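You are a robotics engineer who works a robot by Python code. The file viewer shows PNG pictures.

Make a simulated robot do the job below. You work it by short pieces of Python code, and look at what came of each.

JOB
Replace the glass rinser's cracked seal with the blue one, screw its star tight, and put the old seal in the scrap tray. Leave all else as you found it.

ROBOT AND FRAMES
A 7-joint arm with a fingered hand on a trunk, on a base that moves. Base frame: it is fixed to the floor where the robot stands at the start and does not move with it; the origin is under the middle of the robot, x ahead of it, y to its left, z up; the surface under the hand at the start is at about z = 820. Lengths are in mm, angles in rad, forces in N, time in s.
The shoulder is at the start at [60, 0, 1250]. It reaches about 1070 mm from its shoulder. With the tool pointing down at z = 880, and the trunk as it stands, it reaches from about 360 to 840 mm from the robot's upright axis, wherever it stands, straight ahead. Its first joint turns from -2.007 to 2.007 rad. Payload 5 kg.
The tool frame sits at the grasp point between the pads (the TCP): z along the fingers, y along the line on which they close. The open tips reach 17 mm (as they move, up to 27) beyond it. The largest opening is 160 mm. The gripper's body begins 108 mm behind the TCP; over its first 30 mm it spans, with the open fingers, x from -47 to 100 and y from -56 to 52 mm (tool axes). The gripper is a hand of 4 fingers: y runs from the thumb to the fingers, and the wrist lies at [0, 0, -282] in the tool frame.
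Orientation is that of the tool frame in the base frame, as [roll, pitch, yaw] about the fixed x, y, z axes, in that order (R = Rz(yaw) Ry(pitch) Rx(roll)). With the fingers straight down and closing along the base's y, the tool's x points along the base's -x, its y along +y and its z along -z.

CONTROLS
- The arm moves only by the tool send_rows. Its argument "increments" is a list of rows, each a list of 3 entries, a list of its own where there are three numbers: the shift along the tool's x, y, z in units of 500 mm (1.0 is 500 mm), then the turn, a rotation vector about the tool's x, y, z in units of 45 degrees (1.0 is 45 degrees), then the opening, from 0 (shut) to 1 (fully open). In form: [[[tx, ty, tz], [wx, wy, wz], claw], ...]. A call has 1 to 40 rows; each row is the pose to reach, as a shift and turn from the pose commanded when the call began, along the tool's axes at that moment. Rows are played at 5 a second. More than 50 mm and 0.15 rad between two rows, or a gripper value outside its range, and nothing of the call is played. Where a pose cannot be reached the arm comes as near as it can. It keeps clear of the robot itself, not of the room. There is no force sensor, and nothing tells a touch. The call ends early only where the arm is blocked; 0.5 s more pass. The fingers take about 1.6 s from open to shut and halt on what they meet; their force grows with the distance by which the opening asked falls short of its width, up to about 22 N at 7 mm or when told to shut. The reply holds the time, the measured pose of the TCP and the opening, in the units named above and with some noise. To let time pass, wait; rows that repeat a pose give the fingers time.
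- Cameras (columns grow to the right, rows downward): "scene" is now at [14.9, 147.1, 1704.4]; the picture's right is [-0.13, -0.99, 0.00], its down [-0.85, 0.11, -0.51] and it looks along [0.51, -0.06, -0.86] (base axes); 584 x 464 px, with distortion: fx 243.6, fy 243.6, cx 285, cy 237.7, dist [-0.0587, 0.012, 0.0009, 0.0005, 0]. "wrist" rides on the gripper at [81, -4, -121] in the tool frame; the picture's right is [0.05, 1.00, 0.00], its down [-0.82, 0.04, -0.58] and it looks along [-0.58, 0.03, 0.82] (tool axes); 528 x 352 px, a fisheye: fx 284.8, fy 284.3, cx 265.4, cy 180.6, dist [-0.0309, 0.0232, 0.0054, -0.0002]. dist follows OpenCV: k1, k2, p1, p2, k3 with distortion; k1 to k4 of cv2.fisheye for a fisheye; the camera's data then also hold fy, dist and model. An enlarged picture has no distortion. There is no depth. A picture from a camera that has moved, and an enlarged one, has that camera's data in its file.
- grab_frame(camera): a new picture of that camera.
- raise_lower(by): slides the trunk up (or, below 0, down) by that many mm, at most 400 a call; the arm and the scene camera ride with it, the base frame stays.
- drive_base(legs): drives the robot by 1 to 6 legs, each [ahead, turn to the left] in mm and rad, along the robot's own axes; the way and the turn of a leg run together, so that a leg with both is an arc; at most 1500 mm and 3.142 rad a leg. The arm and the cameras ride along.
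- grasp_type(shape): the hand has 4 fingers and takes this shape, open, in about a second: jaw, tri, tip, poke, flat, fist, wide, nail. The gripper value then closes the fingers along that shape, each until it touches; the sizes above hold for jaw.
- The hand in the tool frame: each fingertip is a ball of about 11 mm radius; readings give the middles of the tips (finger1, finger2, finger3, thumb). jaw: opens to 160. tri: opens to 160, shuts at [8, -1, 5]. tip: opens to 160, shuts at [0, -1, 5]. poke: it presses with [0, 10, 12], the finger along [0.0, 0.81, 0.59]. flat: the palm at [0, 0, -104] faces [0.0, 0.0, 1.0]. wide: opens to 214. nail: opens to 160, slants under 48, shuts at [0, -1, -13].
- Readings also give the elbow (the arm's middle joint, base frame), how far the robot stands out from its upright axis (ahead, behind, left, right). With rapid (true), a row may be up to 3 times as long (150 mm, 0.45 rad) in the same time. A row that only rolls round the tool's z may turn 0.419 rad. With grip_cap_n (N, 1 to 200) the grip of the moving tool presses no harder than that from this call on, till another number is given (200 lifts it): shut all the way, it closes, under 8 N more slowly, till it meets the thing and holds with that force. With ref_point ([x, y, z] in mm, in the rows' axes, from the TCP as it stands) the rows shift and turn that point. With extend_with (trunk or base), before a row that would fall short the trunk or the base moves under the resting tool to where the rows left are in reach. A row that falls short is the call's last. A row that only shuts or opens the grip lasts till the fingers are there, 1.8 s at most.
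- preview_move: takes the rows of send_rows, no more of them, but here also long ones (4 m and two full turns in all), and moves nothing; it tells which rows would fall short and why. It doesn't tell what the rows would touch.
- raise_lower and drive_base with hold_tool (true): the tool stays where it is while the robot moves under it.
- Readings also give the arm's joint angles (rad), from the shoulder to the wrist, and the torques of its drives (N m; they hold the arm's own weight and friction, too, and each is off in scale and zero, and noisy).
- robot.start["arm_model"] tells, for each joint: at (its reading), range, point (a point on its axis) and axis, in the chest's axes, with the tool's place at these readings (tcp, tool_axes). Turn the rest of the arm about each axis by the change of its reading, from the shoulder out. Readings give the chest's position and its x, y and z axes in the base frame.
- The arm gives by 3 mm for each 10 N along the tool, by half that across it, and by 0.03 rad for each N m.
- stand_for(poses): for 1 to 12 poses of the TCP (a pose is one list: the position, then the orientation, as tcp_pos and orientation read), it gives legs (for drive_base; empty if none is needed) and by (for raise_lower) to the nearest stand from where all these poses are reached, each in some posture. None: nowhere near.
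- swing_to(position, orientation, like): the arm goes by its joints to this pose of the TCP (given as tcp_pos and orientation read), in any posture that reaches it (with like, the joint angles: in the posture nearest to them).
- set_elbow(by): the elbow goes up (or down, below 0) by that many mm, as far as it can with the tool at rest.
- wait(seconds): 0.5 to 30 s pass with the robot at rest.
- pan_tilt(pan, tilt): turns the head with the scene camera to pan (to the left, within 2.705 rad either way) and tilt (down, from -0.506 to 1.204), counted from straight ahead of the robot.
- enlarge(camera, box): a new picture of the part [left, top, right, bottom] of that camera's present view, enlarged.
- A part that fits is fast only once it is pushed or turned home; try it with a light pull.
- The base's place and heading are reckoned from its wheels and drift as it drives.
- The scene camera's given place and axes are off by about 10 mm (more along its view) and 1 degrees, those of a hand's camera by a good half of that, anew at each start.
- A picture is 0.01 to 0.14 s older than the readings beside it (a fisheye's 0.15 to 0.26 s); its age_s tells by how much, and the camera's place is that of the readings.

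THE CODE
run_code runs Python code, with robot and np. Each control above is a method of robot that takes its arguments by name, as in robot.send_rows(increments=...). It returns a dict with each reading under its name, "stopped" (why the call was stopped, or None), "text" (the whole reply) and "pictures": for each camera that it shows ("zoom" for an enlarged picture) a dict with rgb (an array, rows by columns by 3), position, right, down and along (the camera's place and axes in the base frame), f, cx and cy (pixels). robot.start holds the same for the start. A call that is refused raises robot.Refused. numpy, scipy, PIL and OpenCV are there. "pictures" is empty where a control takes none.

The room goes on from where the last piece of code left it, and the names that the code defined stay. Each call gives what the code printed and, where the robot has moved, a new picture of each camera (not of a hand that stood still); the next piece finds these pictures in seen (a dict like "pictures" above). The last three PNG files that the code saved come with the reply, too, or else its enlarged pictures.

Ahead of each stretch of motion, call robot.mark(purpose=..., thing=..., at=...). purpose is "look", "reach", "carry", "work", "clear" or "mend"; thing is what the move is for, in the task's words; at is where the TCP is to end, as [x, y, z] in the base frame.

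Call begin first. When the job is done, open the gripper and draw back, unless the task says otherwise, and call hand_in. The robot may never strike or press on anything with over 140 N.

Request:
begin()

```text
The code runs in /workdir/runs/start0.
time: 0.0
tcp_pos: [497.0, -178.1, 1097.3]
orientation: [-3.141, 0.001, -3.141]
grip_width: 159.7
shape: jaw
fingertips: [[29.8, 90.6, 7.6], [0.2, 89.9, 7.0], [-29.7, 89.7, 7.3], [-0.2, -91.8, 4.2]]
joint angles: [0.098, 0.307, -0.332, 1.997, -0.136, 1.002, -2.339]
joint torques: [1.24, -19.33, -1.23, -10.63, -0.01, 0.23, 0.02]
elbow: [210.1, -24.9, 1607.5]
trunk travel left (down, up): [-859.0, 131.0]
robot x, y, heading: [-2.5, -1.7, 0.001]
stands out: [563.0, 302.0, 345.0, 345.0]
chest position: [0.6, -0.3, 1250.0]
chest axes: [[1.0, 0.0, 0.0], [0.0, 1.0, 0.0], [0.0, 0.0, 1.0]]
head pan, tilt: [-0.126, 1.031]
at 0 s; pictures: scene, wrist
```

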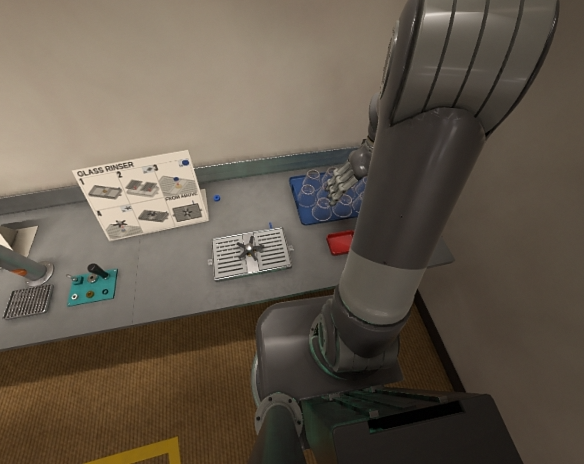

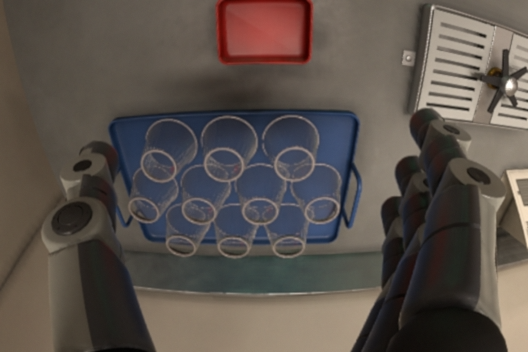

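```python
from PIL import Image
import cv2, json
print(robot.start.keys())
print(robot.start['arm_model'])
def save(p,name):
    Image.fromarray(np.asarray(p['rgb']).astype(np.uint8)).save(name)
def zoom(cam,box,name):
    r=robot.enlarge(camera=cam,box=box)
    p=r['pictures']['zoom']
    save(p,name)
    return p
z1=zoom('scene',[65,140,215,250],'card.png')
z2=zoom('scene',[195,205,305,295],'rinser.png')
z3=zoom('scene',[55,250,135,315],'teal.png')
print({k:(v if k!='rgb' else v.shape) for k,v in z1.items()})
```

```text
dict_keys(['stopped', 'text', 'time', 'tcp_pos', 'orientation', 'grip_width', 'shape', 'fingertips', 'joint angles', 'joint torques', 'elbow', 'trunk travel left (down, up)', 'robot x, y, heading', 'stands out', 'chest position', 'chest axes', 'head pan, tilt', 'pictures', 'arm_model'])
{'at': [0.09756, 0.30735, -0.33161, 1.99666, -0.13701, 1.00164, -2.33839], 'range': [[-1.95477, 1.95477], [-0.31416, 2.70526], [-2.56563, 2.56563], [0.03491, 2.56563], [-2.86234, 2.86234], [-2.86234, 2.86234], [-3.00197, 3.00197]], 'point': [[59.9, 0.0, -99.9], [59.9, 0.0, 0.1], [94.9, -3.4, 110.7], [210.6, -27.7, 357.5], [319.1, -81.2, 304.9], [496.5, -178.2, 130.0], [496.5, -178.2, 60.0]], 'axis': [[0.0, 0.0, -1.0], [0.0974, 0.9952, 0.0], [0.3011, -0.0295, 0.9531], [0.401, 0.9108, -0.0985], [0.6636, -0.3629, -0.6542], [0.6012, 0.6231, -0.5003], [-0.0001, -0.0002, -1.0]], 'slides': [False, False, False, False, False, False, False], 'tcp': [496.4, -178.2, -151.8], 'tool_axes': [[-1.0, -0.0001, 0.0001], [-0.0001, 1.0, -0.0002], [-0.0001, -0.0002, -1.0]]}
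{'position': array([  14.9,  147.1, 1704.4]), 'right': array([-0.1257, -0.9921,  0.    ]), 'down': array([-0.8512,  0.1078, -0.5137]), 'along': array([ 0.5096, -0.0646, -0.858 ]), 'f': 879.9, 'cx': 838.0, 'cy': 394.6, 'age_s': 0.115, 'rgb': (462, 584, 3)}
at 0 s; pictures: card.png, rinser.png, teal.png
```

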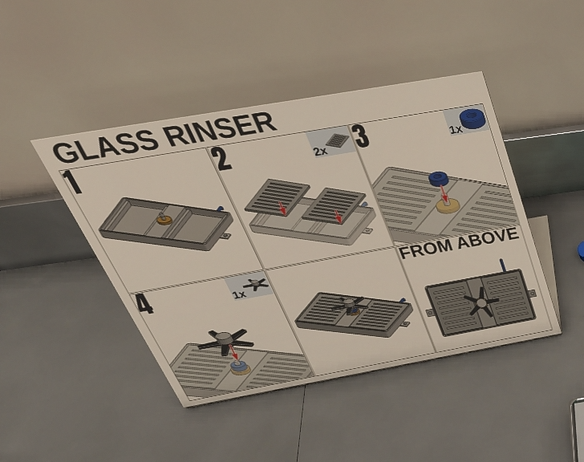

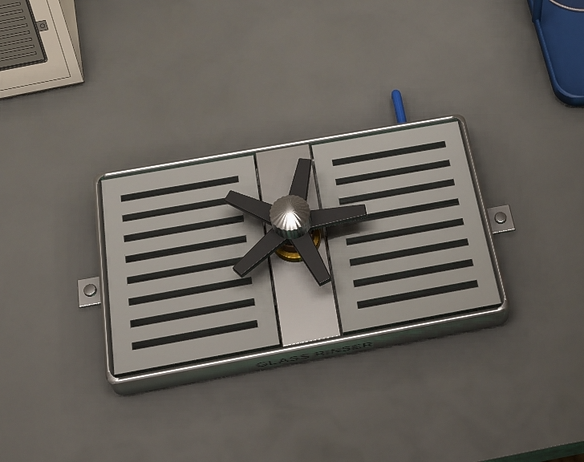

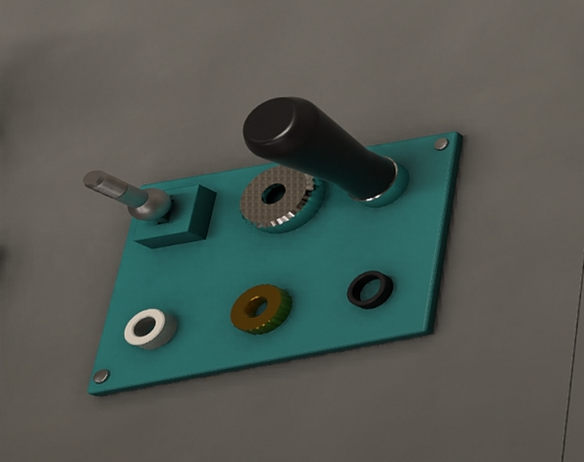

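```python
z4=zoom('scene',[150,160,205,205],'card3.png')
z5=zoom('scene',[100,200,155,242],'card4.png')
z6=zoom('scene',[228,228,274,266],'star.png')
```

```text
at 0 s; pictures: card3.png, card4.png, star.png
```

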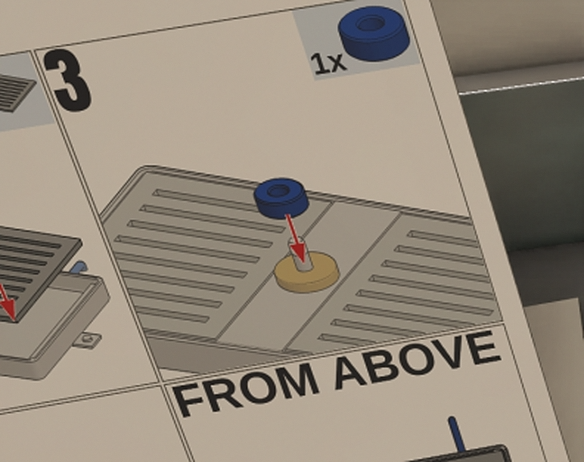

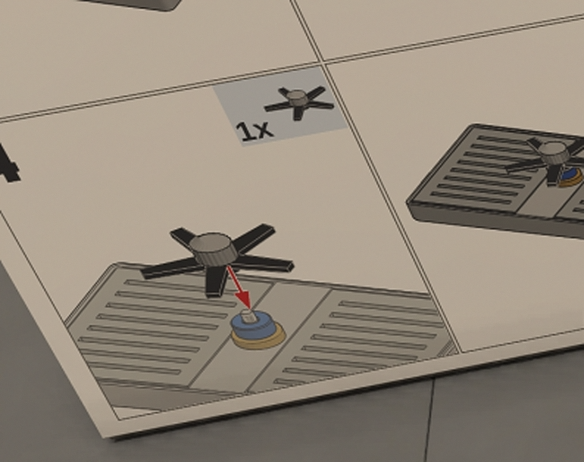

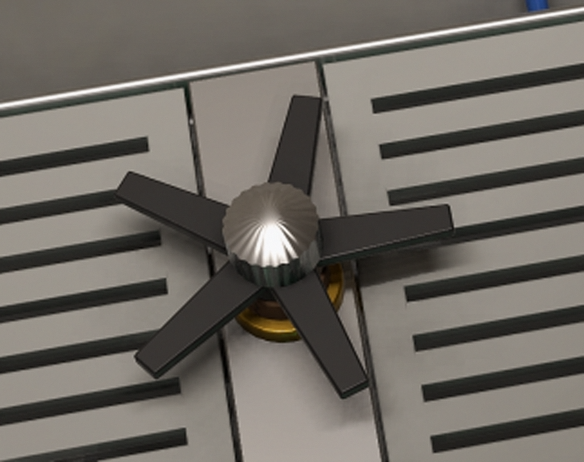

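```python
z7=zoom('scene',[195,180,241,218],'seal.png')
z8=zoom('wrist',[458,45,528,125],'wstar.png')
z9=zoom('scene',[290,190,390,270],'tray.png')
for z in (z7,z8,z9): print({k:(v if k!='rgb' else v.shape) for k,v in z.items()})
for c,z in robot.start['pictures'].items(): print(c,{k:(v if k!='rgb' else v.shape) for k,v in z.items()})
```

```text
{'position': array([  14.9,  147.1, 1704.4]), 'right': array([-0.1257, -0.9921,  0.    ]), 'down': array([-0.8512,  0.1078, -0.5137]), 'along': array([ 0.5096, -0.0646, -0.858 ]), 'f': 2907.0, 'cx': 1098.9, 'cy': 697.3, 'age_s': 0.115, 'rgb': (462, 584, 3)}
{'position': array([ 413.9, -182. , 1217.8]), 'right': array([-5.160e-02,  9.987e-01, -1.000e-04]), 'down': array([0.816 , 0.0422, 0.5765]), 'along': array([ 0.5758,  0.0296, -0.8171]), 'f': 777.0, 'cx': -642.2, 'cy': 659.2, 'age_s': 0.18, 'rgb': (528, 528, 3)}
{'position': array([  14.9,  147.1, 1704.4]), 'right': array([-0.1257, -0.9921,  0.    ]), 'down': array([-0.8512,  0.1078, -0.5137]), 'along': array([ 0.5096, -0.0646, -0.858 ]), 'f': 1389.2, 'cx': -25.5, 'cy': 275.9, 'age_s': 0.115, 'rgb': (462, 584, 3)}
scene {'position': array([  14.9,  147.1, 1704.4]), 'right': array([-0.1257, -0.9921,  0.    ]), 'down': array([-0.8512,  0.1078, -0.5137]), 'along': array([ 0.5096, -0.0646, -0.858 ]), 'f': 243.6, 'cx': 285.0, 'cy': 237.7, 'fy': 243.6, 'dist': array([-0.0587,  0.012 ,  0.0009,  0.0005,  0.    ]), 'model': 'radial', 'age_s': 0.115, 'rgb': (464, 584, 3)}
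wrist {'position': array([ 413.9, -182. , 1217.8]), 'right': array([-5.160e-02,  9.987e-01, -1.000e-04]), 'down': array([0.816 , 0.0422, 0.5765]), 'along': array([ 0.5758,  0.0296, -0.8171]), 'f': 284.8, 'cx': 265.4, 'cy': 180.6, 'fy': 284.3, 'dist': array([-0.0309,  0.0232,  0.0054, -0.0002]), 'model': 'fisheye', 'age_s': 0.18, 'rgb': (352, 528, 3)}
at 0 s; pictures: seal.png, wstar.png, tray.png
```

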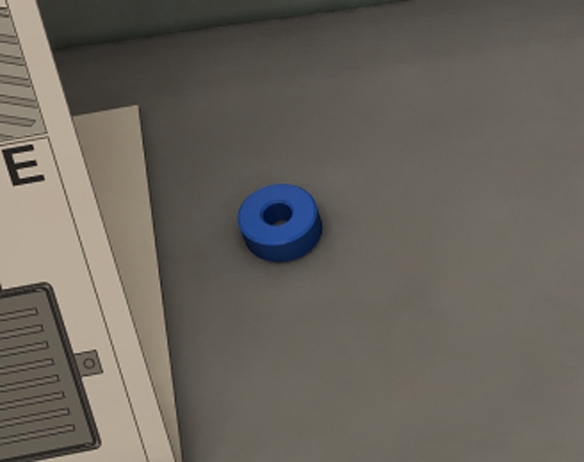

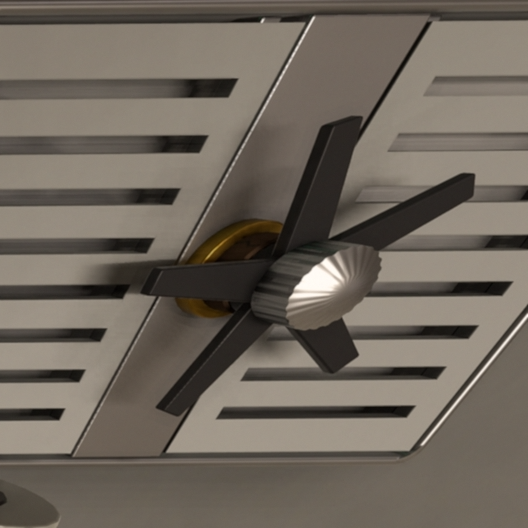

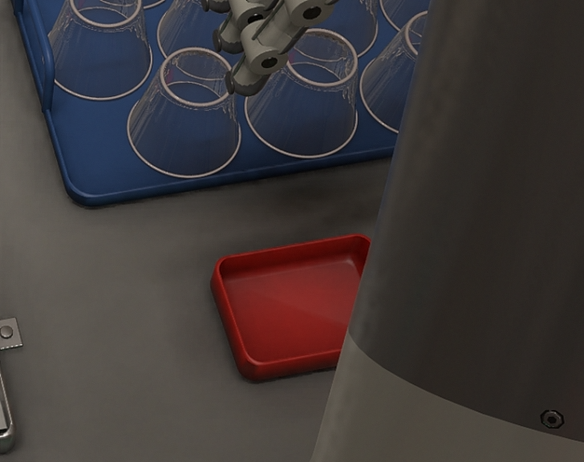

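```python
def ray(p,u,v):
    if 'model' in p and p['model']=='fisheye':
        K=np.array([[p['f'],0,p['cx']],[0,p['fy'],p['cy']],[0,0,1.]])
        x,y=cv2.fisheye.undistortPoints(np.array([[[u,v]]],float),K,np.array(p['dist'],float))[0,0]
    elif 'model' in p:
        K=np.array([[p['f'],0,p['cx']],[0,p['fy'],p['cy']],[0,0,1.]])
        x,y=cv2.undistortPoints(np.array([[[u,v]]],float),K,np.array(p['dist'],float))[0,0]
    else:
        x=(u-p['cx'])/p['f'];y=(v-p['cy'])/p['f']
    d=x*np.array(p['right'])+y*np.array(p['down'])+np.array(p['along'])
    return np.array(p['position'],float),d/np.linalg.norm(d)
def onz(p,u,v,z):
    o,d=ray(p,u,v);return o+d*(z-o[2])/d[2]
def tri(obs):
    A=np.zeros((3,3));b=np.zeros(3);rs=[ray(*o) for o in obs]
    for o,d in rs:
        M=np.eye(3)-np.outer(d,d);A+=M;b+=M@o
    X=np.linalg.solve(A,b)
    return X,[float(np.linalg.norm(np.cross(X-o,d))) for o,d in rs]
def proj(p,X):
    v=np.array(X,float)-p['position'];c=np.array([v@p['right'],v@p['down'],v@p['along']])
    if 'model' in p:
        K=np.array([[p['f'],0,p['cx']],[0,p['fy'],p['cy']],[0,0,1.]])
        if p['model']=='fisheye':
            return cv2.fisheye.projectPoints(c.reshape(1,1,3),np.zeros(3),np.zeros(3),K,np.array(p['dist'],float))[0].ravel()
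        return cv2.projectPoints(c.reshape(1,1,3),np.zeros(3),np.zeros(3),K,np.array(p['dist'],float))[0].ravel()
    return np.array([p['cx']+p['f']*c[0]/c[2],p['cy']+p['f']*c[1]/c[2]])
np.set_printoptions(precision=1,suppress=True)
print('hub',tri([(z6,270,223),(z8,334,286)]))
arms=[((307,97),(170,409)),((452,216),(153,281)),((354,389),(345,120)),((145,362),(472,183)),((123,184),(345,365))]
for a,b in arms: print(tri([(z6,*a),(z8,*b)]))
print('strip corners')
print(tri([(z6,320,62),(z8,76,454)]),tri([(z6,190,83),(z8,163,454)]))
print(tri([(z2,341,334),(z8,313,17)]),tri([(z2,282,344),(z8,431,16)]))
w0=robot.start['pictures']['wrist'];s0=robot.start['pictures']['scene']
print('tab',tri([(z2,501,217),(w0,408,58)]))
print('seal',onz(z7,278,213,830), onz(z7,238,218,830),onz(z7,320,210,830))
for uv in [(218,0),(218,62),(311,62),(311,0)]: print(onz(w0,*uv,835))
for uv in [(215,262),(247,365),(370,237)]: print(onz(z9,*uv,835))
```

```text
hub (array([464.5, 221. , 881.9]), [16.441376861850216, 16.441376861850276])
(array([521.7, 209.1, 861.3]), [16.798956578611598, 16.79895657861162])
(array([468.9, 163.4, 865.1]), [17.111592682586352, 17.111592682586476])
(array([410.8, 197.9, 867.6]), [16.77428135154522, 16.774281351545326])
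(array([427.7, 263. , 867.9]), [16.661696377210188, 16.661696377210347])
(array([496.4, 270.7, 863.7]), [15.150254253478485, 15.150254253478549])
strip corners
(array([554.5, 206.7, 831.1]), [16.390814191823907, 16.390814191824063]) (array([551.9, 251.9, 831.1]), [16.077852640779554, 16.077852640779412])
(array([379.4, 189.4, 840.4]), [17.346405823105943, 17.346405823105968]) (array([376.7, 234. , 840.4]), [17.234447390070358, 17.234447390070294])
tab (array([476.3,  52.6, 811.3]), [20.02413252733658, 20.024132527336597])
seal [792.5 370.8 830. ] [791.9 386.2 830. ] [792.  354.6 830. ]
[ 404.8 -243.   835. ]
[ 491.2 -242.   835. ]
[ 484.9 -116.9  835. ]
[ 398.9 -124.6  835. ]
[520.9 -94.9 835. ]
[434.8 -99.1 835. ]
[ 527.8 -213.7  835. ]
at 0 s; pictures: none, as the robot has not moved
```

```python
from scipy.spatial.transform import Rotation as Rot
def Rm(o): return Rot.from_euler('xyz',o).as_matrix()
st=robot.start
R0=Rm(st['orientation']);P0=np.array(st['tcp_pos'])
zh=zoom('scene',[315,150,385,215],'hand.png')
im=zh['rgb'].copy()
for t in st['fingertips']:
    X=P0+R0@np.array(t);uv=proj(zh,X);print(X,uv)
    cv2.circle(im,tuple(int(a) for a in uv),int(11*zh['f']/np.linalg.norm(X-zh['position'])),(0,255,0),1)
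Image.fromarray(im).save('hand.png')
zl=zoom('scene',[0,190,130,330],'left.png')
im=cv2.resize(w0['rgb'],None,fx=2,fy=2,interpolation=cv2.INTER_CUBIC)
for t in st['fingertips']:
    X=P0+R0@np.array(t);uv=proj(w0,X);print(X,uv)
    cv2.circle(im,tuple(int(2*a) for a in uv),int(2*11*w0['f']/np.linalg.norm(X-w0['position'])),(0,255,0),1)
Image.fromarray(im).save('w0.png')
print('edge',onz(s0,250,303,820),onz(s0,130,326,820),onz(s0,450,262,820))
print('hub by wrist',onz(z8,334,286,885),onz(z8,334,286,875))
```

```text
[ 467.2  -87.5 1089.6] [219.3 413.5]
[ 496.8  -88.2 1090.2] [205.7 362.3]
[ 526.7  -88.4 1090. ] [191.  313.9]
[ 497.3 -269.9 1093.2] [583.8 319.7]
[ 467.2  -87.5 1089.6] [429.4 133.3]
[ 496.8  -88.2 1090.2] [413.7 177.3]
[ 526.7  -88.4 1090. ] [398.2 214.3]
[ 497.3 -269.9 1093.2] [107.5 167.7]
edge [279.9 242.7 820. ] [246.3 674.9 820. ] [ 340.9 -574.4  820. ]
hub by wrist [450.1 202.5 885. ] [451.2 214.  875. ]
at 0 s; pictures: hand.png, left.png, w0.png
```

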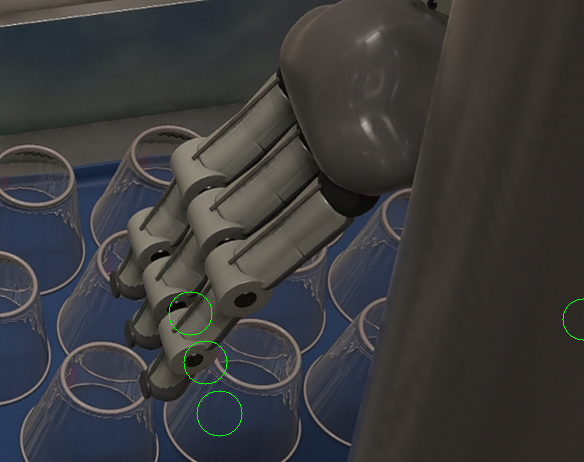

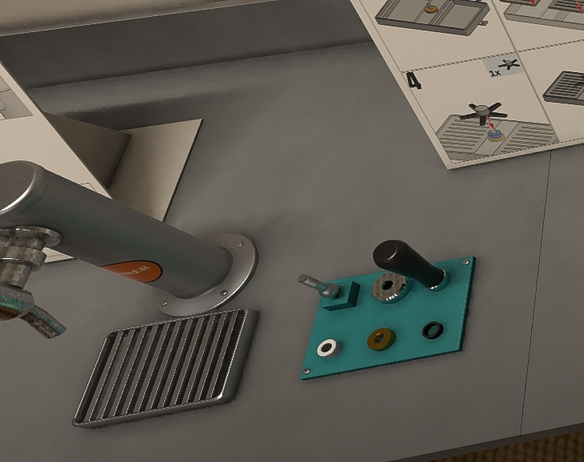

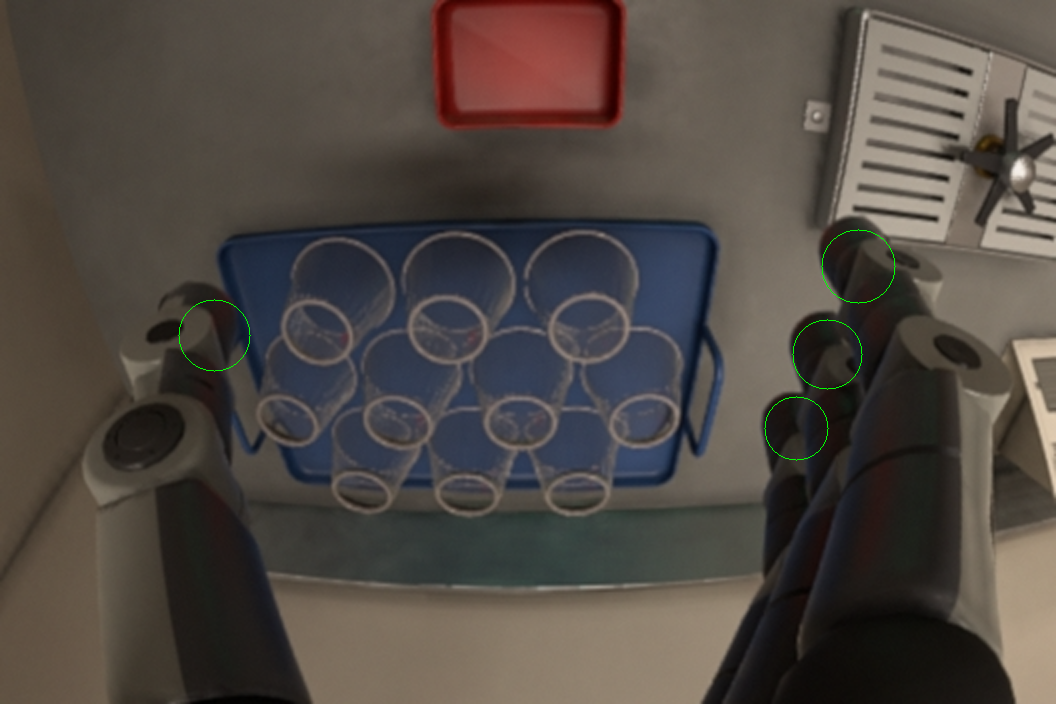

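```python
from scipy.optimize import least_squares
def corr(p,c):
    # c: shift (cam axes) and rotation vector (cam axes)
    q=dict(p);A=np.array([p['right'],p['down'],p['along']],float).T
    U,_,Vt=np.linalg.svd(A);A=U@Vt
    q['position']=np.array(p['position'])+A@c[:3]
    B=A@Rot.from_rotvec(c[3:6]).as_matrix()
    q['right'],q['down'],q['along']=B.T
    return q
pairs=[((z6,270,223),(z8,334,286))]+[((z6,*a),(z8,*b)) for a,b in arms]+[((z6,320,62),(z8,76,454)),((z6,190,83),(z8,163,454)),((z2,341,334),(z8,313,17)),((z2,282,344),(z8,431,16)),((z2,501,217),(w0,408,58)),((z9,217,262),(w0,310,60)),((z9,367,238),(w0,221,61)),((z9,72,200),(w0,356,114))]
tips=[P0+R0@np.array(t) for t in st['fingertips']]
tip_s=[(162,383),(145,333),(131,283)]
tip_w=[(426.5,127),(412,173),(397,212)]
X0=np.array([tri(p)[0] for p in pairs])
def res(x):
    cs,cw=x[:6],x[6:12];X=x[12:].reshape(-1,3);r=[]
    for (a,b),Xi in zip(pairs,X):
        for ob,c in((a,cs),(b,cw)):
            o,d=ray(corr(ob[0],c),ob[1],ob[2]);r+=list(np.cross(Xi-o,d)/1.0)
    for T,a,b in zip(tips,tip_s,tip_w):
        o,d=ray(corr(zh,cs),*a);r+=list(np.cross(T-o,d)/2)
        o,d=ray(corr(w0,cw),*b);r+=list(np.cross(T-o,d)/1.5)
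    r+=list(cs[:3]/10)+list(cs[3:]/0.017)+list(cw[:3]/5)+list(cw[3:]/0.009)
    r+=list((X[1:6,2]-X[1:6,2].mean())/0.7)+list((X[6:10,2]-X[6:10,2].mean())/0.7)+[(X[10,2]-824)/5]
    return np.array(r)
s=least_squares(res,np.r_[np.zeros(12),X0.ravel()],x_scale=np.r_[[1,1,1,.001,.001,.001]*2,np.ones(X0.size)])
cs,cw=s.x[:6],s.x[6:12];X=s.x[12:].reshape(-1,3)
print(cs[:3],np.degrees(cs[3:]),cw[:3],np.degrees(cw[3:]),s.cost);print(X)
z7c=corr(z7,cs)
print('seal',onz(z7c,278,213,832),onz(z7c,238,218,832),onz(z7c,320,210,832))
z6c=corr(z6,cs)
print('hub dia',onz(z6c,222,226,X[0,2]),onz(z6c,318,222,X[0,2]))
s0c=corr(s0,cs)
print('edge',onz(s0c,250,303,820),onz(s0c,130,326,820),onz(s0c,450,262,820))
print('card',onz(s0c,208,220,820),onz(s0c,205,190,820),onz(s0c,110,241,820))
sealp=onz(z7c,278,213,832)
for yaw in (np.pi,):
    r=robot.stand_for(poses=[[sealp[0],sealp[1],835,np.pi,0,yaw],[X[0,0],X[0,1],885,np.pi,0,yaw],[X[0,0],X[0,1],1000,np.pi,0,yaw],[445,-180,860,np.pi,0,yaw]])
    print(r)
```

```text
[ 7.4 -5.  -0.5] [-1.4  1.4  0.4] [2.2 1.9 1.9] [-0.3  0.1 -0. ] 7.499067972453817
[[ 453.9  197.8  892. ]
 [ 507.1  183.7  875.6]
 [ 457.5  142.   875.8]
 [ 402.3  177.7  875.6]
 [ 419.2  240.6  875.8]
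 [ 484.1  244.7  875.6]
 [ 537.6  180.5  847.3]
 [ 535.4  224.1  847.1]
 [ 371.6  170.8  847.1]
 [ 369.4  214.4  847.1]
 [ 463.5   35.1  823.1]
 [ 483.6 -118.6  852.5]
 [ 492.1 -233.6  846.4]
 [ 566.7  -31.4  821.9]]
seal [757.7 331.3 832. ] [757.2 346.3 832. ] [757.1 315.6 832. ]
hub dia [455.2 212.8 892. ] [452.6 183.2 892. ]
edge [260.1 217.1 820. ] [233.1 644.3 820. ] [ 309.4 -605.3  820. ]
card [646.5 372.1 820. ] [820.5 388.9 820. ] [596.9 785.6 820. ]
{'stopped': None, 'text': 'legs: [[150.0, 0.0]]\nby: 0.0', 'legs': [[150.0, 0.0]], 'by': 0.0, 'pictures': {}}
at 0 s; pictures: scene, wrist
```

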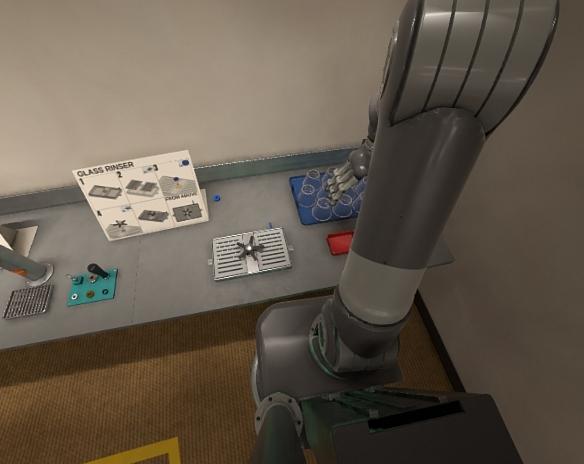

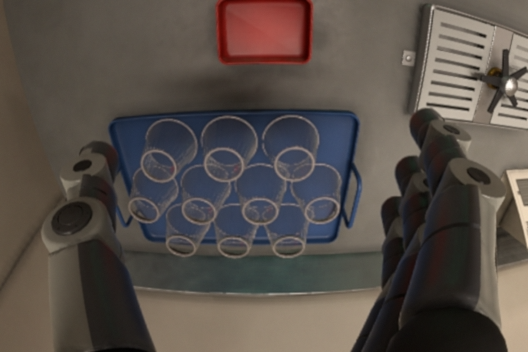

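```python
class S: pass
G=S();G.P=P0.copy();G.R=R0.copy();G.g=1.0;G.log=[];G.last=st
def Rdown(yaw):  # tool z down, tool x at azimuth yaw
    return Rot.from_euler('xyz',[np.pi,0,yaw]).as_matrix()
def yaw_of(R): return np.arctan2(R[1,0],R[0,0])
def mkrows(poses):
    rows=[]
    for P,R,g in poses:
        t=G.R.T@(np.array(P)-G.P)/500
        w=Rot.from_matrix(G.R.T@R).as_rotvec()/(np.pi/4)
        rows.append([[float(a) for a in t],[float(a) for a in w],float(np.clip(g,0,1))])
    return rows
def show(r):
    for k in ('stopped','time','tcp_pos','orientation','grip_width','fingertips','joint angles','joint torques'):
        print(k,r.get(k),end='; ')
    print()
def play(poses,quiet=False,**kw):
    r=robot.send_rows(increments=mkrows(poses),**kw)
    G.P=np.array(poses[-1][0],float);G.R=poses[-1][1].copy();G.g=poses[-1][2];G.last=r;G.log.append(r)
    if not quiet or r['stopped']: show(r)
    if r['stopped']: print(r['text'])
    return r
def ease(n,a=0.25):
    t=(np.arange(n)+0.5)/n;v=np.minimum(1,np.minimum(t,1-t)/a+0.15);s=np.cumsum(v);return s/s[-1]
def line(P1,dyaw=0.,g=None,n=None,R1=None,start=None,step=35,rstep=0.115):
    # dyaw: turn about base z (counter-clockwise from above)
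    Pa,Ra,ga=start if start is not None else (G.P,G.R,G.g)
    P1=np.array(P1,float);g=ga if g is None else g
    Rz=lambda a:Rot.from_euler('z',a).as_matrix()
    w=np.zeros(3) if R1 is None else Rot.from_matrix((Rz(dyaw)@Ra).T@R1).as_rotvec()
    if n is None: n=int(max(2,np.ceil(np.linalg.norm(P1-Pa)/step),np.ceil((abs(dyaw)+np.linalg.norm(w))/rstep)))
    return [(Pa+(P1-Pa)*s,Rz(dyaw*s)@Ra@Rot.from_rotvec(w*s).as_matrix(),ga+(g-ga)*s) for s in ease(n)]
robot.mark(purpose='reach',thing='star of the glass rinser',at=[454,198,892])
r=robot.grasp_type(shape='tip');show(r)
ps=line([462,150,1040],dyaw=-2.6,g=0.6)
print(len(ps));print(robot.preview_move(increments=mkrows(ps))['text'])
r=play(ps);print(r['text'])
```

```text
stopped None; time 0.9; tcp_pos [497.0, -178.1, 1097.3]; orientation [-3.141, 0.001, -3.141]; grip_width 159.7; fingertips [[30.4, 123.9, -14.2], [0.2, 89.9, 7.0], [-30.3, 124.9, -13.5], [-0.2, -91.9, 3.7]]; joint angles [0.098, 0.307, -0.332, 1.997, -0.136, 1.002, -2.339]; joint torques [1.32, -20.01, -0.92, -10.3, 0.15, 0.11, 0.0]; 
23
every row is in reach
fingertips at the last pose, as now bent (base frame): [[551.0, 59.0, 1055.0], [508.0, 73.0, 1034.0], [500.0, 28.0, 1055.0], [414.0, 230.0, 1037.0]]
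stopped None; time 6.0; tcp_pos [460.4, 150.2, 1041.3]; orientation [-3.138, 0.0, 0.542]; grip_width 97.3; fingertips [[29.9, 122.3, -11.6], [0.4, 58.8, 5.8], [-30.8, 121.5, -11.2], [0.4, -60.9, 4.1]]; joint angles [-0.911, 0.37, -0.621, 2.166, 0.122, 0.815, 0.878]; joint torques [0.28, -17.46, -2.79, -9.45, 0.0, 0.01, 0.13]; 
time: 6.0
tcp_pos: [460.4, 150.2, 1041.3]
orientation: [-3.138, 0.0, 0.542]
grip_width: 97.3
shape: tip
fingertips: [[29.9, 122.3, -11.6], [0.4, 58.8, 5.8], [-30.8, 121.5, -11.2], [0.4, -60.9, 4.1]]
joint angles: [-0.911, 0.37, -0.621, 2.166, 0.122, 0.815, 0.878]
joint torques: [0.28, -17.46, -2.79, -9.45, 0.0, 0.01, 0.13]
elbow: [184.2, 119.8, 1602.8]
joints allow a turn about the tool's z of: [3.84, -4.887]
trunk travel left (down, up): [-859.0, 131.0]
robot x, y, heading: [-2.5, -1.7, 0.001]
stands out: [567.0, 302.0, 345.0, 345.0]
chest position: [0.6, -0.4, 1250.5]
chest axes: [[1.0, 0.0, -0.0001], [0.0, 1.0, 0.0001], [0.0001, -0.0001, 1.0]]
head pan, tilt: [-0.126, 1.031]
at 6 s; pictures: scene, wrist
```

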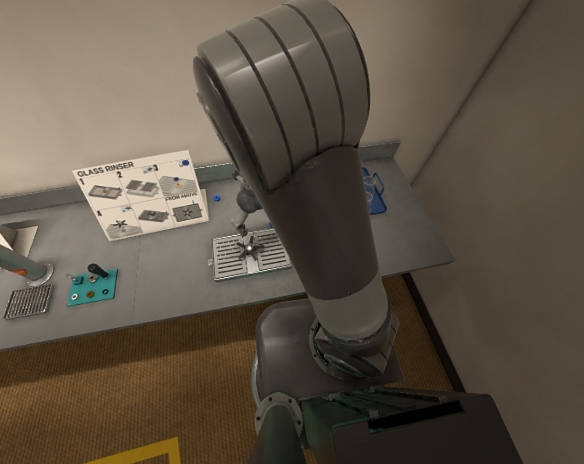

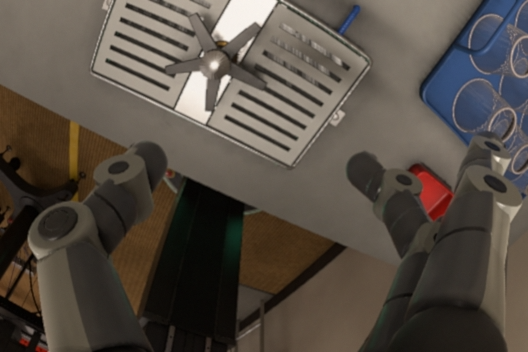

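```python
V={}
def wz(box,name,keep=None):
    r=robot.enlarge(camera='wrist',box=box);p=r['pictures']['zoom'];save(p,name)
    p=dict(p);p['tcp']=r.get('tcp_pos');p['ori']=r.get('orientation')
    V[keep or name]=p
    return p
w1=seen['wrist']
a=wz([155,5,275,125],'a1.png')
b=wz([80,0,380,180],'a2.png')
c=wz([300,80,380,160],'a3.png')
print(a['tcp'],a['ori'],a['position'],a['f'],a['cx'],a['cy'])
print(w1['position'])
```

```text
None None [ 529.4  196.  1161.3] 928.5 468.8 712.0
[ 529.4  196.  1161.3]
at 6 s; pictures: a1.png, a2.png, a3.png
```

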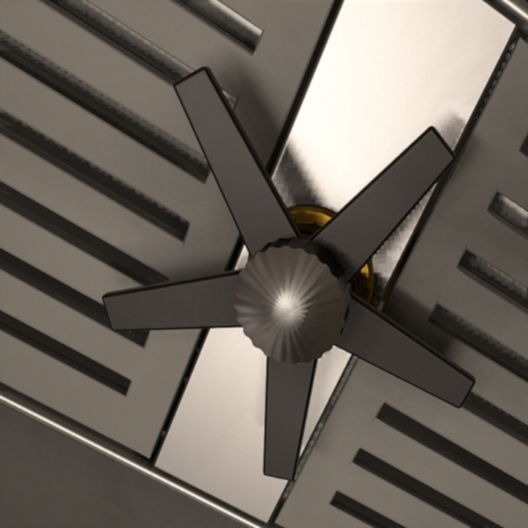

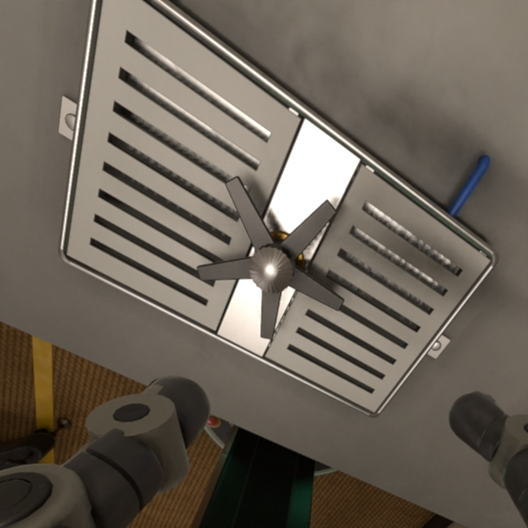

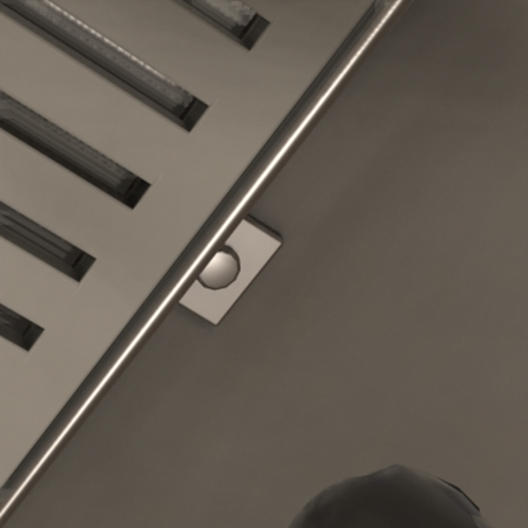

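```python
names=['hub','a0','a1','a2','a3','a4','s0','s1','s2','s3','tab','t0','t1','bt']
OBS=[]
for nme,(pa,pb) in zip(names,pairs):
    OBS.append(('s',pa[0],pa[1],pa[2],nme));OBS.append(('w',pb[0],pb[1],pb[2],nme))
for nme,uv in dict(hub=(288,304),a0=(441,141),a1=(467,394),a2=(279,477),a3=(108,313),a4=(192,77)).items(): OBS.append(('w',a,*uv,nme))
for nme,uv in dict(s0=(360,163),s1=(302,118),s2=(265,356),s3=(219,332)).items(): OBS.append(('w',b,*uv,nme))
OBS.append(('w',c,217,268,'tab'))
PTS=dict(zip(names,X))
def bundle(verbose=True):
    global cs,cw,PTS
    nm=list(PTS.keys());idx={k:i for i,k in enumerate(nm)}
    loc=[]
    for t,p,u,v,k in OBS:
        A=np.array([p['right'],p['down'],p['along']],float).T;U,_,Vt=np.linalg.svd(A);A=U@Vt
        o,d=ray(p,u,v);sig=np.hypot(1.5/p['f'],0.0012)
        if k in('t0','t1','bt'): sig*=3
        loc.append((t,np.array(p['position'],float),A,A.T@d,idx[k],sig))
    def res(x):
        c={'s':x[:6],'w':x[6:12]};Rc={k:Rot.from_rotvec(c[k][3:]).as_matrix() for k in c};X=x[12:].reshape(-1,3);r=[]
        for t,o,A,dl,i,sig in loc:
            v=X[i]-(o+A@c[t][:3]);r+=list(np.cross(v/np.linalg.norm(v),A@Rc[t]@dl)/sig)
        for T,a_,b_ in zip(tips,tip_s,tip_w):
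            o,d=ray(corr(zh,c['s']),*a_);r+=list(np.cross(T-o,d)/3)
            o,d=ray(corr(w0,c['w']),*b_);r+=list(np.cross(T-o,d)/3)
        r+=list(x[:3]/10)+list(x[3:6]/0.017)+list(x[6:9]/5)+list(x[9:12]/0.009)
        r+=list((X[1:6,2]-X[1:6,2].mean())/0.4)+list((X[6:10,2]-X[6:10,2].mean())/0.4)
        r+=list((X[1:6,:2].mean(0)-X[0,:2])/0.3)
        return np.array(r)
    x0=np.r_[cs,cw,np.array([PTS[k] for k in nm]).ravel()]
    s=least_squares(res,x0,x_scale=np.r_[[1,1,1,.001,.001,.001]*2,np.ones(len(x0)-12)],loss='soft_l1',f_scale=2)
    cs,cw=s.x[:6],s.x[6:12];PTS=dict(zip(nm,s.x[12:].reshape(-1,3)))
    cov=np.linalg.inv(s.jac.T@s.jac);sd=np.sqrt(np.diag(cov))
    if verbose:
        print('cs',cs[:3],np.degrees(cs[3:]),'cw',cw[:3],np.round(np.degrees(cw[3:]),2).tolist(),'sd',sd[6:9],np.degrees(sd[9:12]),'cost',s.cost)
        for i,k in enumerate(nm): print(k,PTS[k],sd[12+3*i:15+3*i])
        print('res',np.linalg.norm(s.fun[:3*len(loc)].reshape(-1,3),axis=1))
bundle()
H=PTS['hub']
print([np.degrees(np.arctan2(*(PTS['a%d'%i]-H)[1::-1])) for i in range(5)])
ac=corr(a,cw);print(onz(ac,234,305,H[2]),onz(ac,346,308,H[2]))
```

```text
cs [ 9.7  1.9 -7. ] [-1.   1.1  0.2] cw [2.6 1.8 1.5] [-0.29, 0.12, 0.06] sd [2.3 1.9 2.8] [0.3 0.3 0.4] cost 6.46956536938039
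hub [453.7 201.2 890.4] [1.7 2.2 3.2]
a0 [507.7 187.4 874.3] [1.5 2.1 3.2]
a1 [457.1 145.  874.4] [1.4 1.7 3.2]
a2 [401.4 180.5 874.4] [2.  2.2 3.2]
a3 [418.1 244.4 874.4] [2.2 2.8 3.2]
a4 [484.  247.9 874.3] [2.  2.7 3.2]
s0 [538.2 183.9 845.5] [1.6 2.2 3.6]
s1 [536.1 228.5 845.4] [1.9 2.6 3.6]
s2 [371.2 173.3 845.4] [2.2 2.4 3.5]
s3 [368.8 217.3 845.4] [2.4 2.8 3.5]
tab [463.2  37.6 822.3] [0.9 1.2 3.9]
t0 [ 483.6 -117.3  852.7] [ 6.7  4.3 14.5]
t1 [ 491.3 -231.8  849.1] [ 8.9  7.3 20.3]
bt [568.2 -29.3 821. ] [ 9.2  4.5 15.7]
res [0.3 0.3 0.1 1.  0.5 0.1 0.2 0.4 0.6 0.2 0.7 0.6 0.2 0.4 0.4 0.3 0.5 0.5
 0.4 0.3 0.5 0.4 0.1 0.1 0.1 0.1 0.3 0.4 0.9 0.2 0.2 0.3 0.3 0.4 0.2 0.5
 0.8 0.7 0.1]
[np.float64(-14.304598918460474), np.float64(-86.51346676391339), np.float64(-158.4278019207954), np.float64(129.4298904888435), np.float64(57.047672753875155)]
[445.3 213.8 890.4] [461.7 188.  890.4]
at 6 s; pictures: none, as the robot has not moved
```

```python
yaw1=np.radians(-104.5)
ps=line([453.7,201.2,925],dyaw=yaw1-yaw_of(G.R),g=0.33)
print(len(ps));print(robot.preview_move(increments=mkrows(ps))['text'])
r=play(ps);print(r['text'])
a4=wz([205,100,325,220],'b1.png')
a5=wz([130,20,400,290],'b2.png')
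```

```text
21
every row is in reach
fingertips at the last pose, as now bent (base frame): [[327.0, 203.0, 938.0], [396.0, 216.0, 920.0], [343.0, 261.0, 938.0], [512.0, 186.0, 922.0]]
stopped None; time 10.7; tcp_pos [452.5, 200.9, 924.8]; orientation [3.139, -0.002, -1.824]; grip_width 53.6; fingertips [[30.5, 124.2, -14.9], [0.6, 36.9, 6.1], [-30.5, 118.3, -9.4], [-0.2, -38.6, 4.3]]; joint angles [-1.285, 0.888, -0.96, 2.138, 0.895, 0.908, 2.712]; joint torques [1.12, -21.11, -8.08, -4.6, 0.01, 0.11, 0.0]; 
time: 10.7
tcp_pos: [452.5, 200.9, 924.8]
orientation: [3.139, -0.002, -1.824]
grip_width: 53.6
shape: tip
fingertips: [[30.5, 124.2, -14.9], [0.6, 36.9, 6.1], [-30.5, 118.3, -9.4], [-0.2, -38.6, 4.3]]
joint angles: [-1.285, 0.888, -0.96, 2.138, 0.895, 0.908, 2.712]
joint torques: [1.12, -21.11, -8.08, -4.6, 0.01, 0.11, 0.0]
elbow: [179.7, 292.5, 1472.5]
joints allow a turn about the tool's z of: [0.698, -6.283]
trunk travel left (down, up): [-859.0, 131.0]
robot x, y, heading: [-2.5, -1.7, 0.001]
stands out: [542.0, 302.0, 378.0, 345.0]
chest position: [0.5, 0.0, 1250.1]
chest axes: [[1.0, 0.0, 0.0], [0.0, 1.0, -0.0003], [0.0, 0.0003, 1.0]]
head pan, tilt: [-0.126, 1.031]
at 11 s; pictures: scene, wrist, b1.png, b2.png
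```

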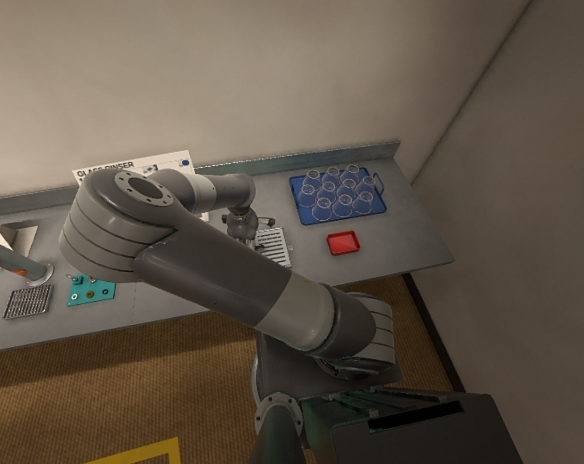

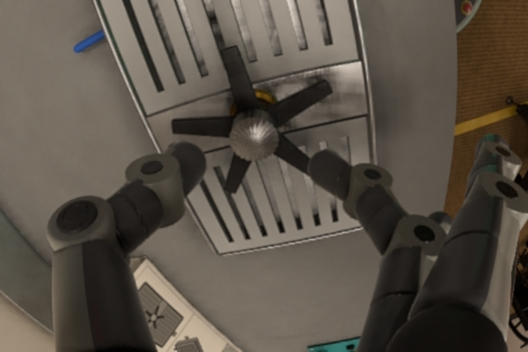

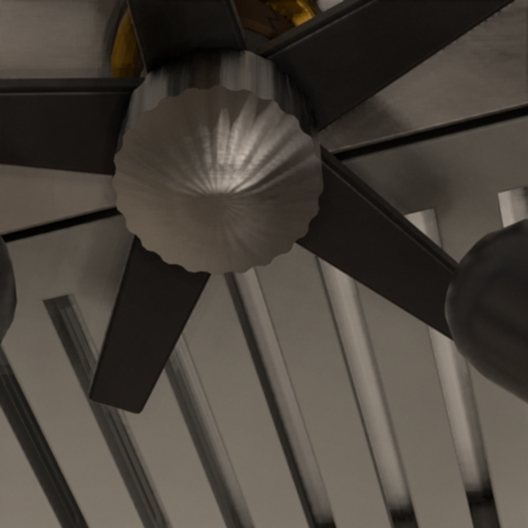

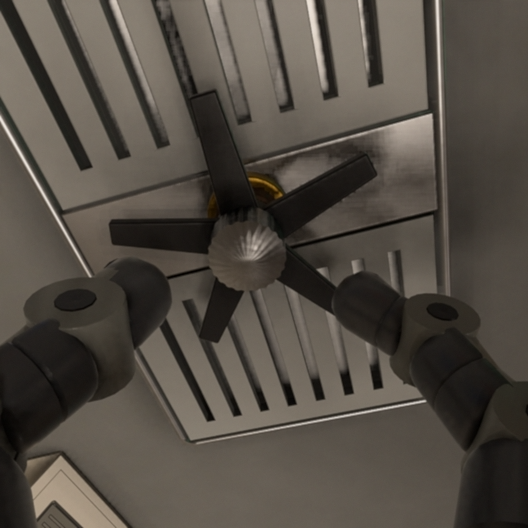

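```python
for nme,uv in dict(a0=(111,234),a1=(203,96),a2=(371,167),a4=(209,340),s0=(63,214),s2=(431,113),s3=(436,211)).items(): OBS.append(('w',a5,*uv,nme))
OBS.append(('w',a4,219,182,'hub'));OBS.append(('w',a4,115,406,'a4'))
bundle()
H=PTS['hub']
p=corr(a4,cw)
def circ(pts):
    pts=np.array(pts)[:,:2];A=np.c_[2*pts,np.ones(len(pts))];s=np.linalg.lstsq(A,(pts**2).sum(1),rcond=None)[0];return s[:2],np.sqrt(s[2]+s[:2]@s[:2])
print(circ([onz(p,*uv,H[2]) for uv in [(114,180),(324,180),(219,87),(219,273),(145,114),(293,114),(147,247),(292,247)]]))
zt=zoom('scene',[318,222,370,264],'tray.png')
ww=seen['wrist']
# fingertips against the calibrated wrist camera
r=G.last;Rn=Rm(r['orientation']);Pn=np.array(r['tcp_pos'])
p=corr(a5,cw);im=a5['rgb'].copy()
for t in r['fingertips']:
    T=Pn+Rn@np.array(t);uv=proj(p,T)
    cv2.circle(im,tuple(int(a) for a in uv),int(11*p['f']/((T-p['position'])@p['along'])),(0,255,0),1)
Image.fromarray(im).save('b2.png')
a6=wz([215,70,295,150],'b3.png')
```

```text
cs [ 7.   1.3 -5.7] [-0.9  1.3  0.6] cw [2.9 1.1 0.9] [-0.28, -0.01, 0.51] sd [0.7 1.6 1.8] [0.3 0.1 0.1] cost 9.501618037617792
hub [455.5 201.3 891. ] [0.3 0.5 2.5]
a0 [509.3 187.  876.1] [0.5 0.5 2.4]
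a1 [458.4 145.4 876.1] [0.4 0.5 2.4]
a2 [403.4 181.4 876.1] [0.6 0.6 2.4]
a3 [420.5 244.6 876.2] [0.7 0.8 2.5]
a4 [486.  247.8 876.2] [0.5 0.7 2.4]
s0 [539.8 183.3 847.4] [0.8 0.7 2.6]
s1 [537.9 227.9 847.4] [0.9 1.  2.6]
s2 [372.9 174.5 847.4] [0.8 0.8 2.6]
s3 [370.6 218.1 847.4] [0.8 1.  2.6]
tab [463.7  38.2 823.7] [0.6 1.  3.3]
t0 [ 483.  -116.7  853.7] [ 6.7  4.2 14.2]
t1 [ 489.7 -230.9  850.3] [ 8.7  7.1 20. ]
bt [568.1 -29.4 822.3] [ 9.1  4.4 15.4]
res [0.6 0.6 0.2 1.1 0.5 0.3 0.4 0.4 0.5 0.2 0.6 0.6 0.1 0.5 0.3 0.3 0.5 0.1
 0.2 0.1 0.5 0.5 0.1 0.1 0.1 0.1 0.3 0.4 1.1 0.5 0.1 0.5 0.1 0.9 0.3 0.4
 1.2 1.2 0.2 0.7 0.2 0.7 0.3 0.4 0.4 0.5 0.5 0.4]
(array([455.6, 201.5]), np.float64(15.004542839391009))
at 11 s; pictures: tray.png, b2.png, b3.png
```

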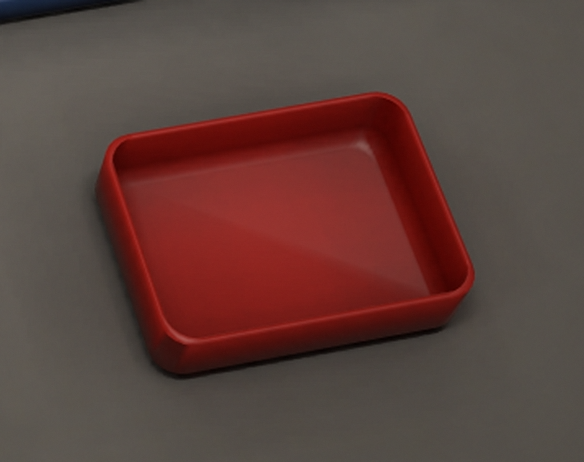

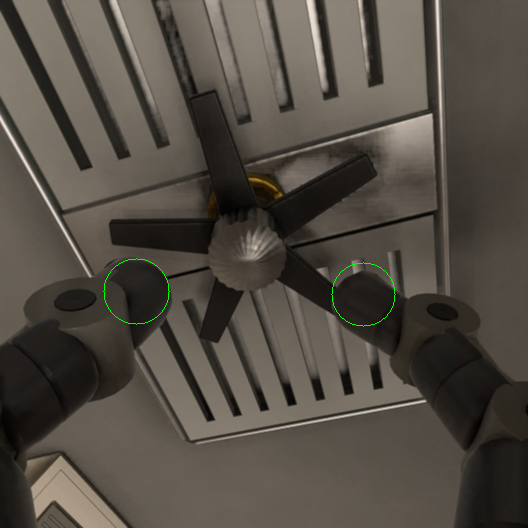

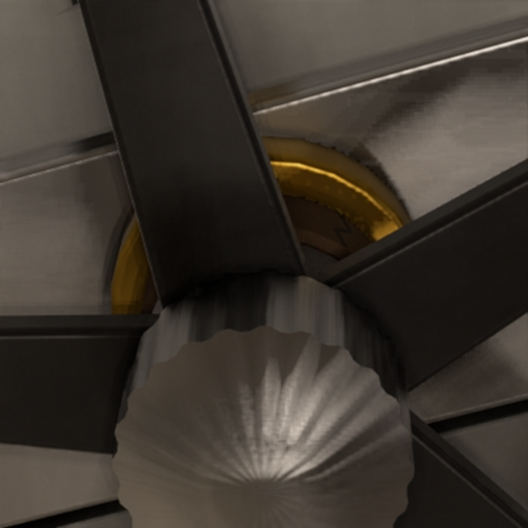

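```python
def sync():
    G.P=np.array(G.last['tcp_pos'],float)
def hold(g,n=1): return [(G.P.copy(),G.R.copy(),g)]*n
PIN=np.array([0.2,-0.9,0])
sync()
tgt=np.array([455.5,201.3,891.5])-G.R@PIN
ps=line(tgt,g=0.27,n=6)
r=play(ps)
a7=wz([205,110,325,230],'c1.png')
r=play(hold(0.0))
a8=wz([205,110,325,230],'c2.png')
```

```text
stopped None; time 12.4; tcp_pos [455.7, 201.5, 894.6]; orientation [-3.137, -0.004, -1.826]; grip_width 43.6; fingertips [[30.5, 124.2, -14.9], [0.2, 32.1, 6.3], [-29.7, 123.9, -13.8], [-0.1, -33.4, 4.6]]; joint angles [-1.248, 0.948, -0.902, 2.121, 0.988, 0.862, 2.677]; joint torques [-1.01, -20.5, -5.49, -4.14, 0.33, 0.55, 0.03]; 
stopped None; time 13.7; tcp_pos [458.2, 202.2, 895.6]; orientation [-3.128, -0.002, -1.825]; grip_width 31.5; fingertips [[30.5, 124.2, -14.9], [0.1, 25.6, 6.5], [-29.7, 123.9, -13.8], [0.0, -30.8, 4.6]]; joint angles [-1.25, 0.946, -0.906, 2.122, 0.991, 0.857, 2.677]; joint torques [-0.83, -18.48, -2.55, -2.5, 0.08, 1.4, -0.01];
at 14 s; pictures: scene, wrist, c1.png, c2.png
```

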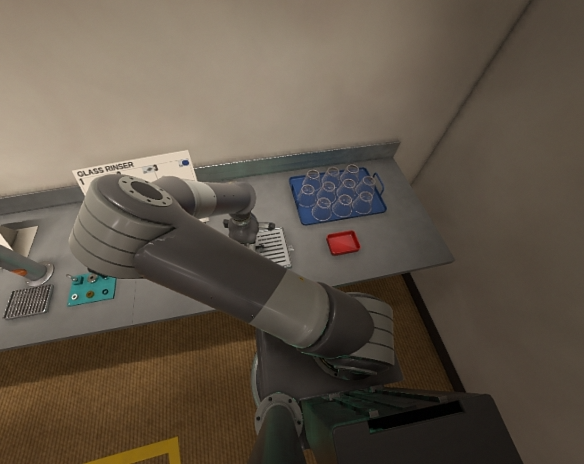

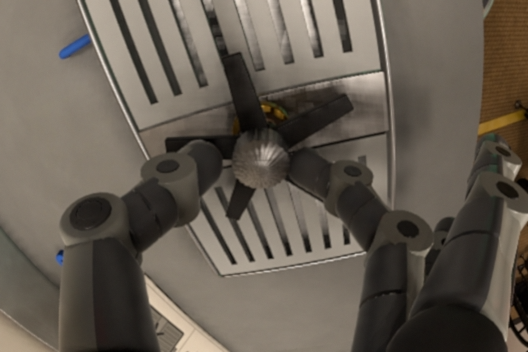

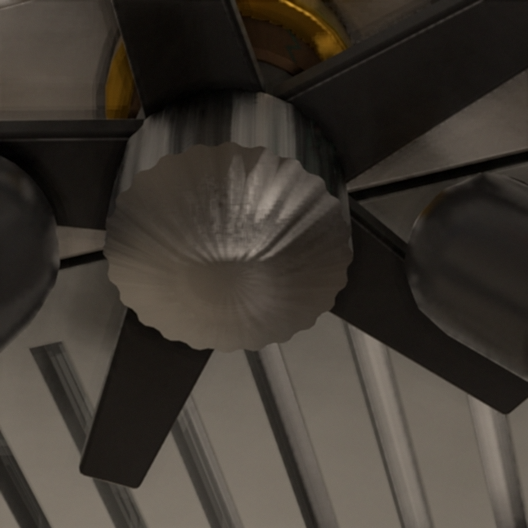

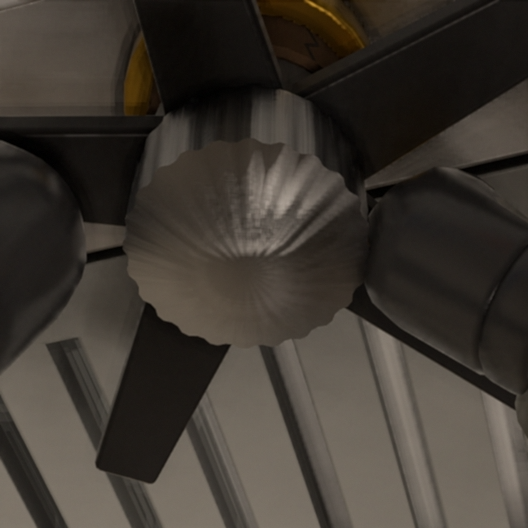

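```python
robot.mark(purpose='mend',thing='star of the glass rinser',at=[455.5,201.3,895.5])
p1=G.P+[0,0,4.0]
r=play([(p1,G.R,0.24),(p1,G.R,0.24),(p1,G.R,0.0)])
a9=wz([205,110,325,230],'c3.png')
```

```text
stopped None; time 15.9; tcp_pos [455.0, 202.8, 896.8]; orientation [3.136, -0.002, -1.822]; grip_width 25.7; fingertips [[30.3, 112.3, -3.1], [0.3, 20.8, 6.3], [-30.6, 110.9, -4.5], [-0.6, -25.0, 3.3]]; joint angles [-1.244, 0.942, -0.902, 2.119, 0.976, 0.873, 2.677]; joint torques [2.08, -21.88, -9.49, -4.41, -0.31, 0.04, 0.07];
at 16 s; pictures: scene, wrist, c3.png
```

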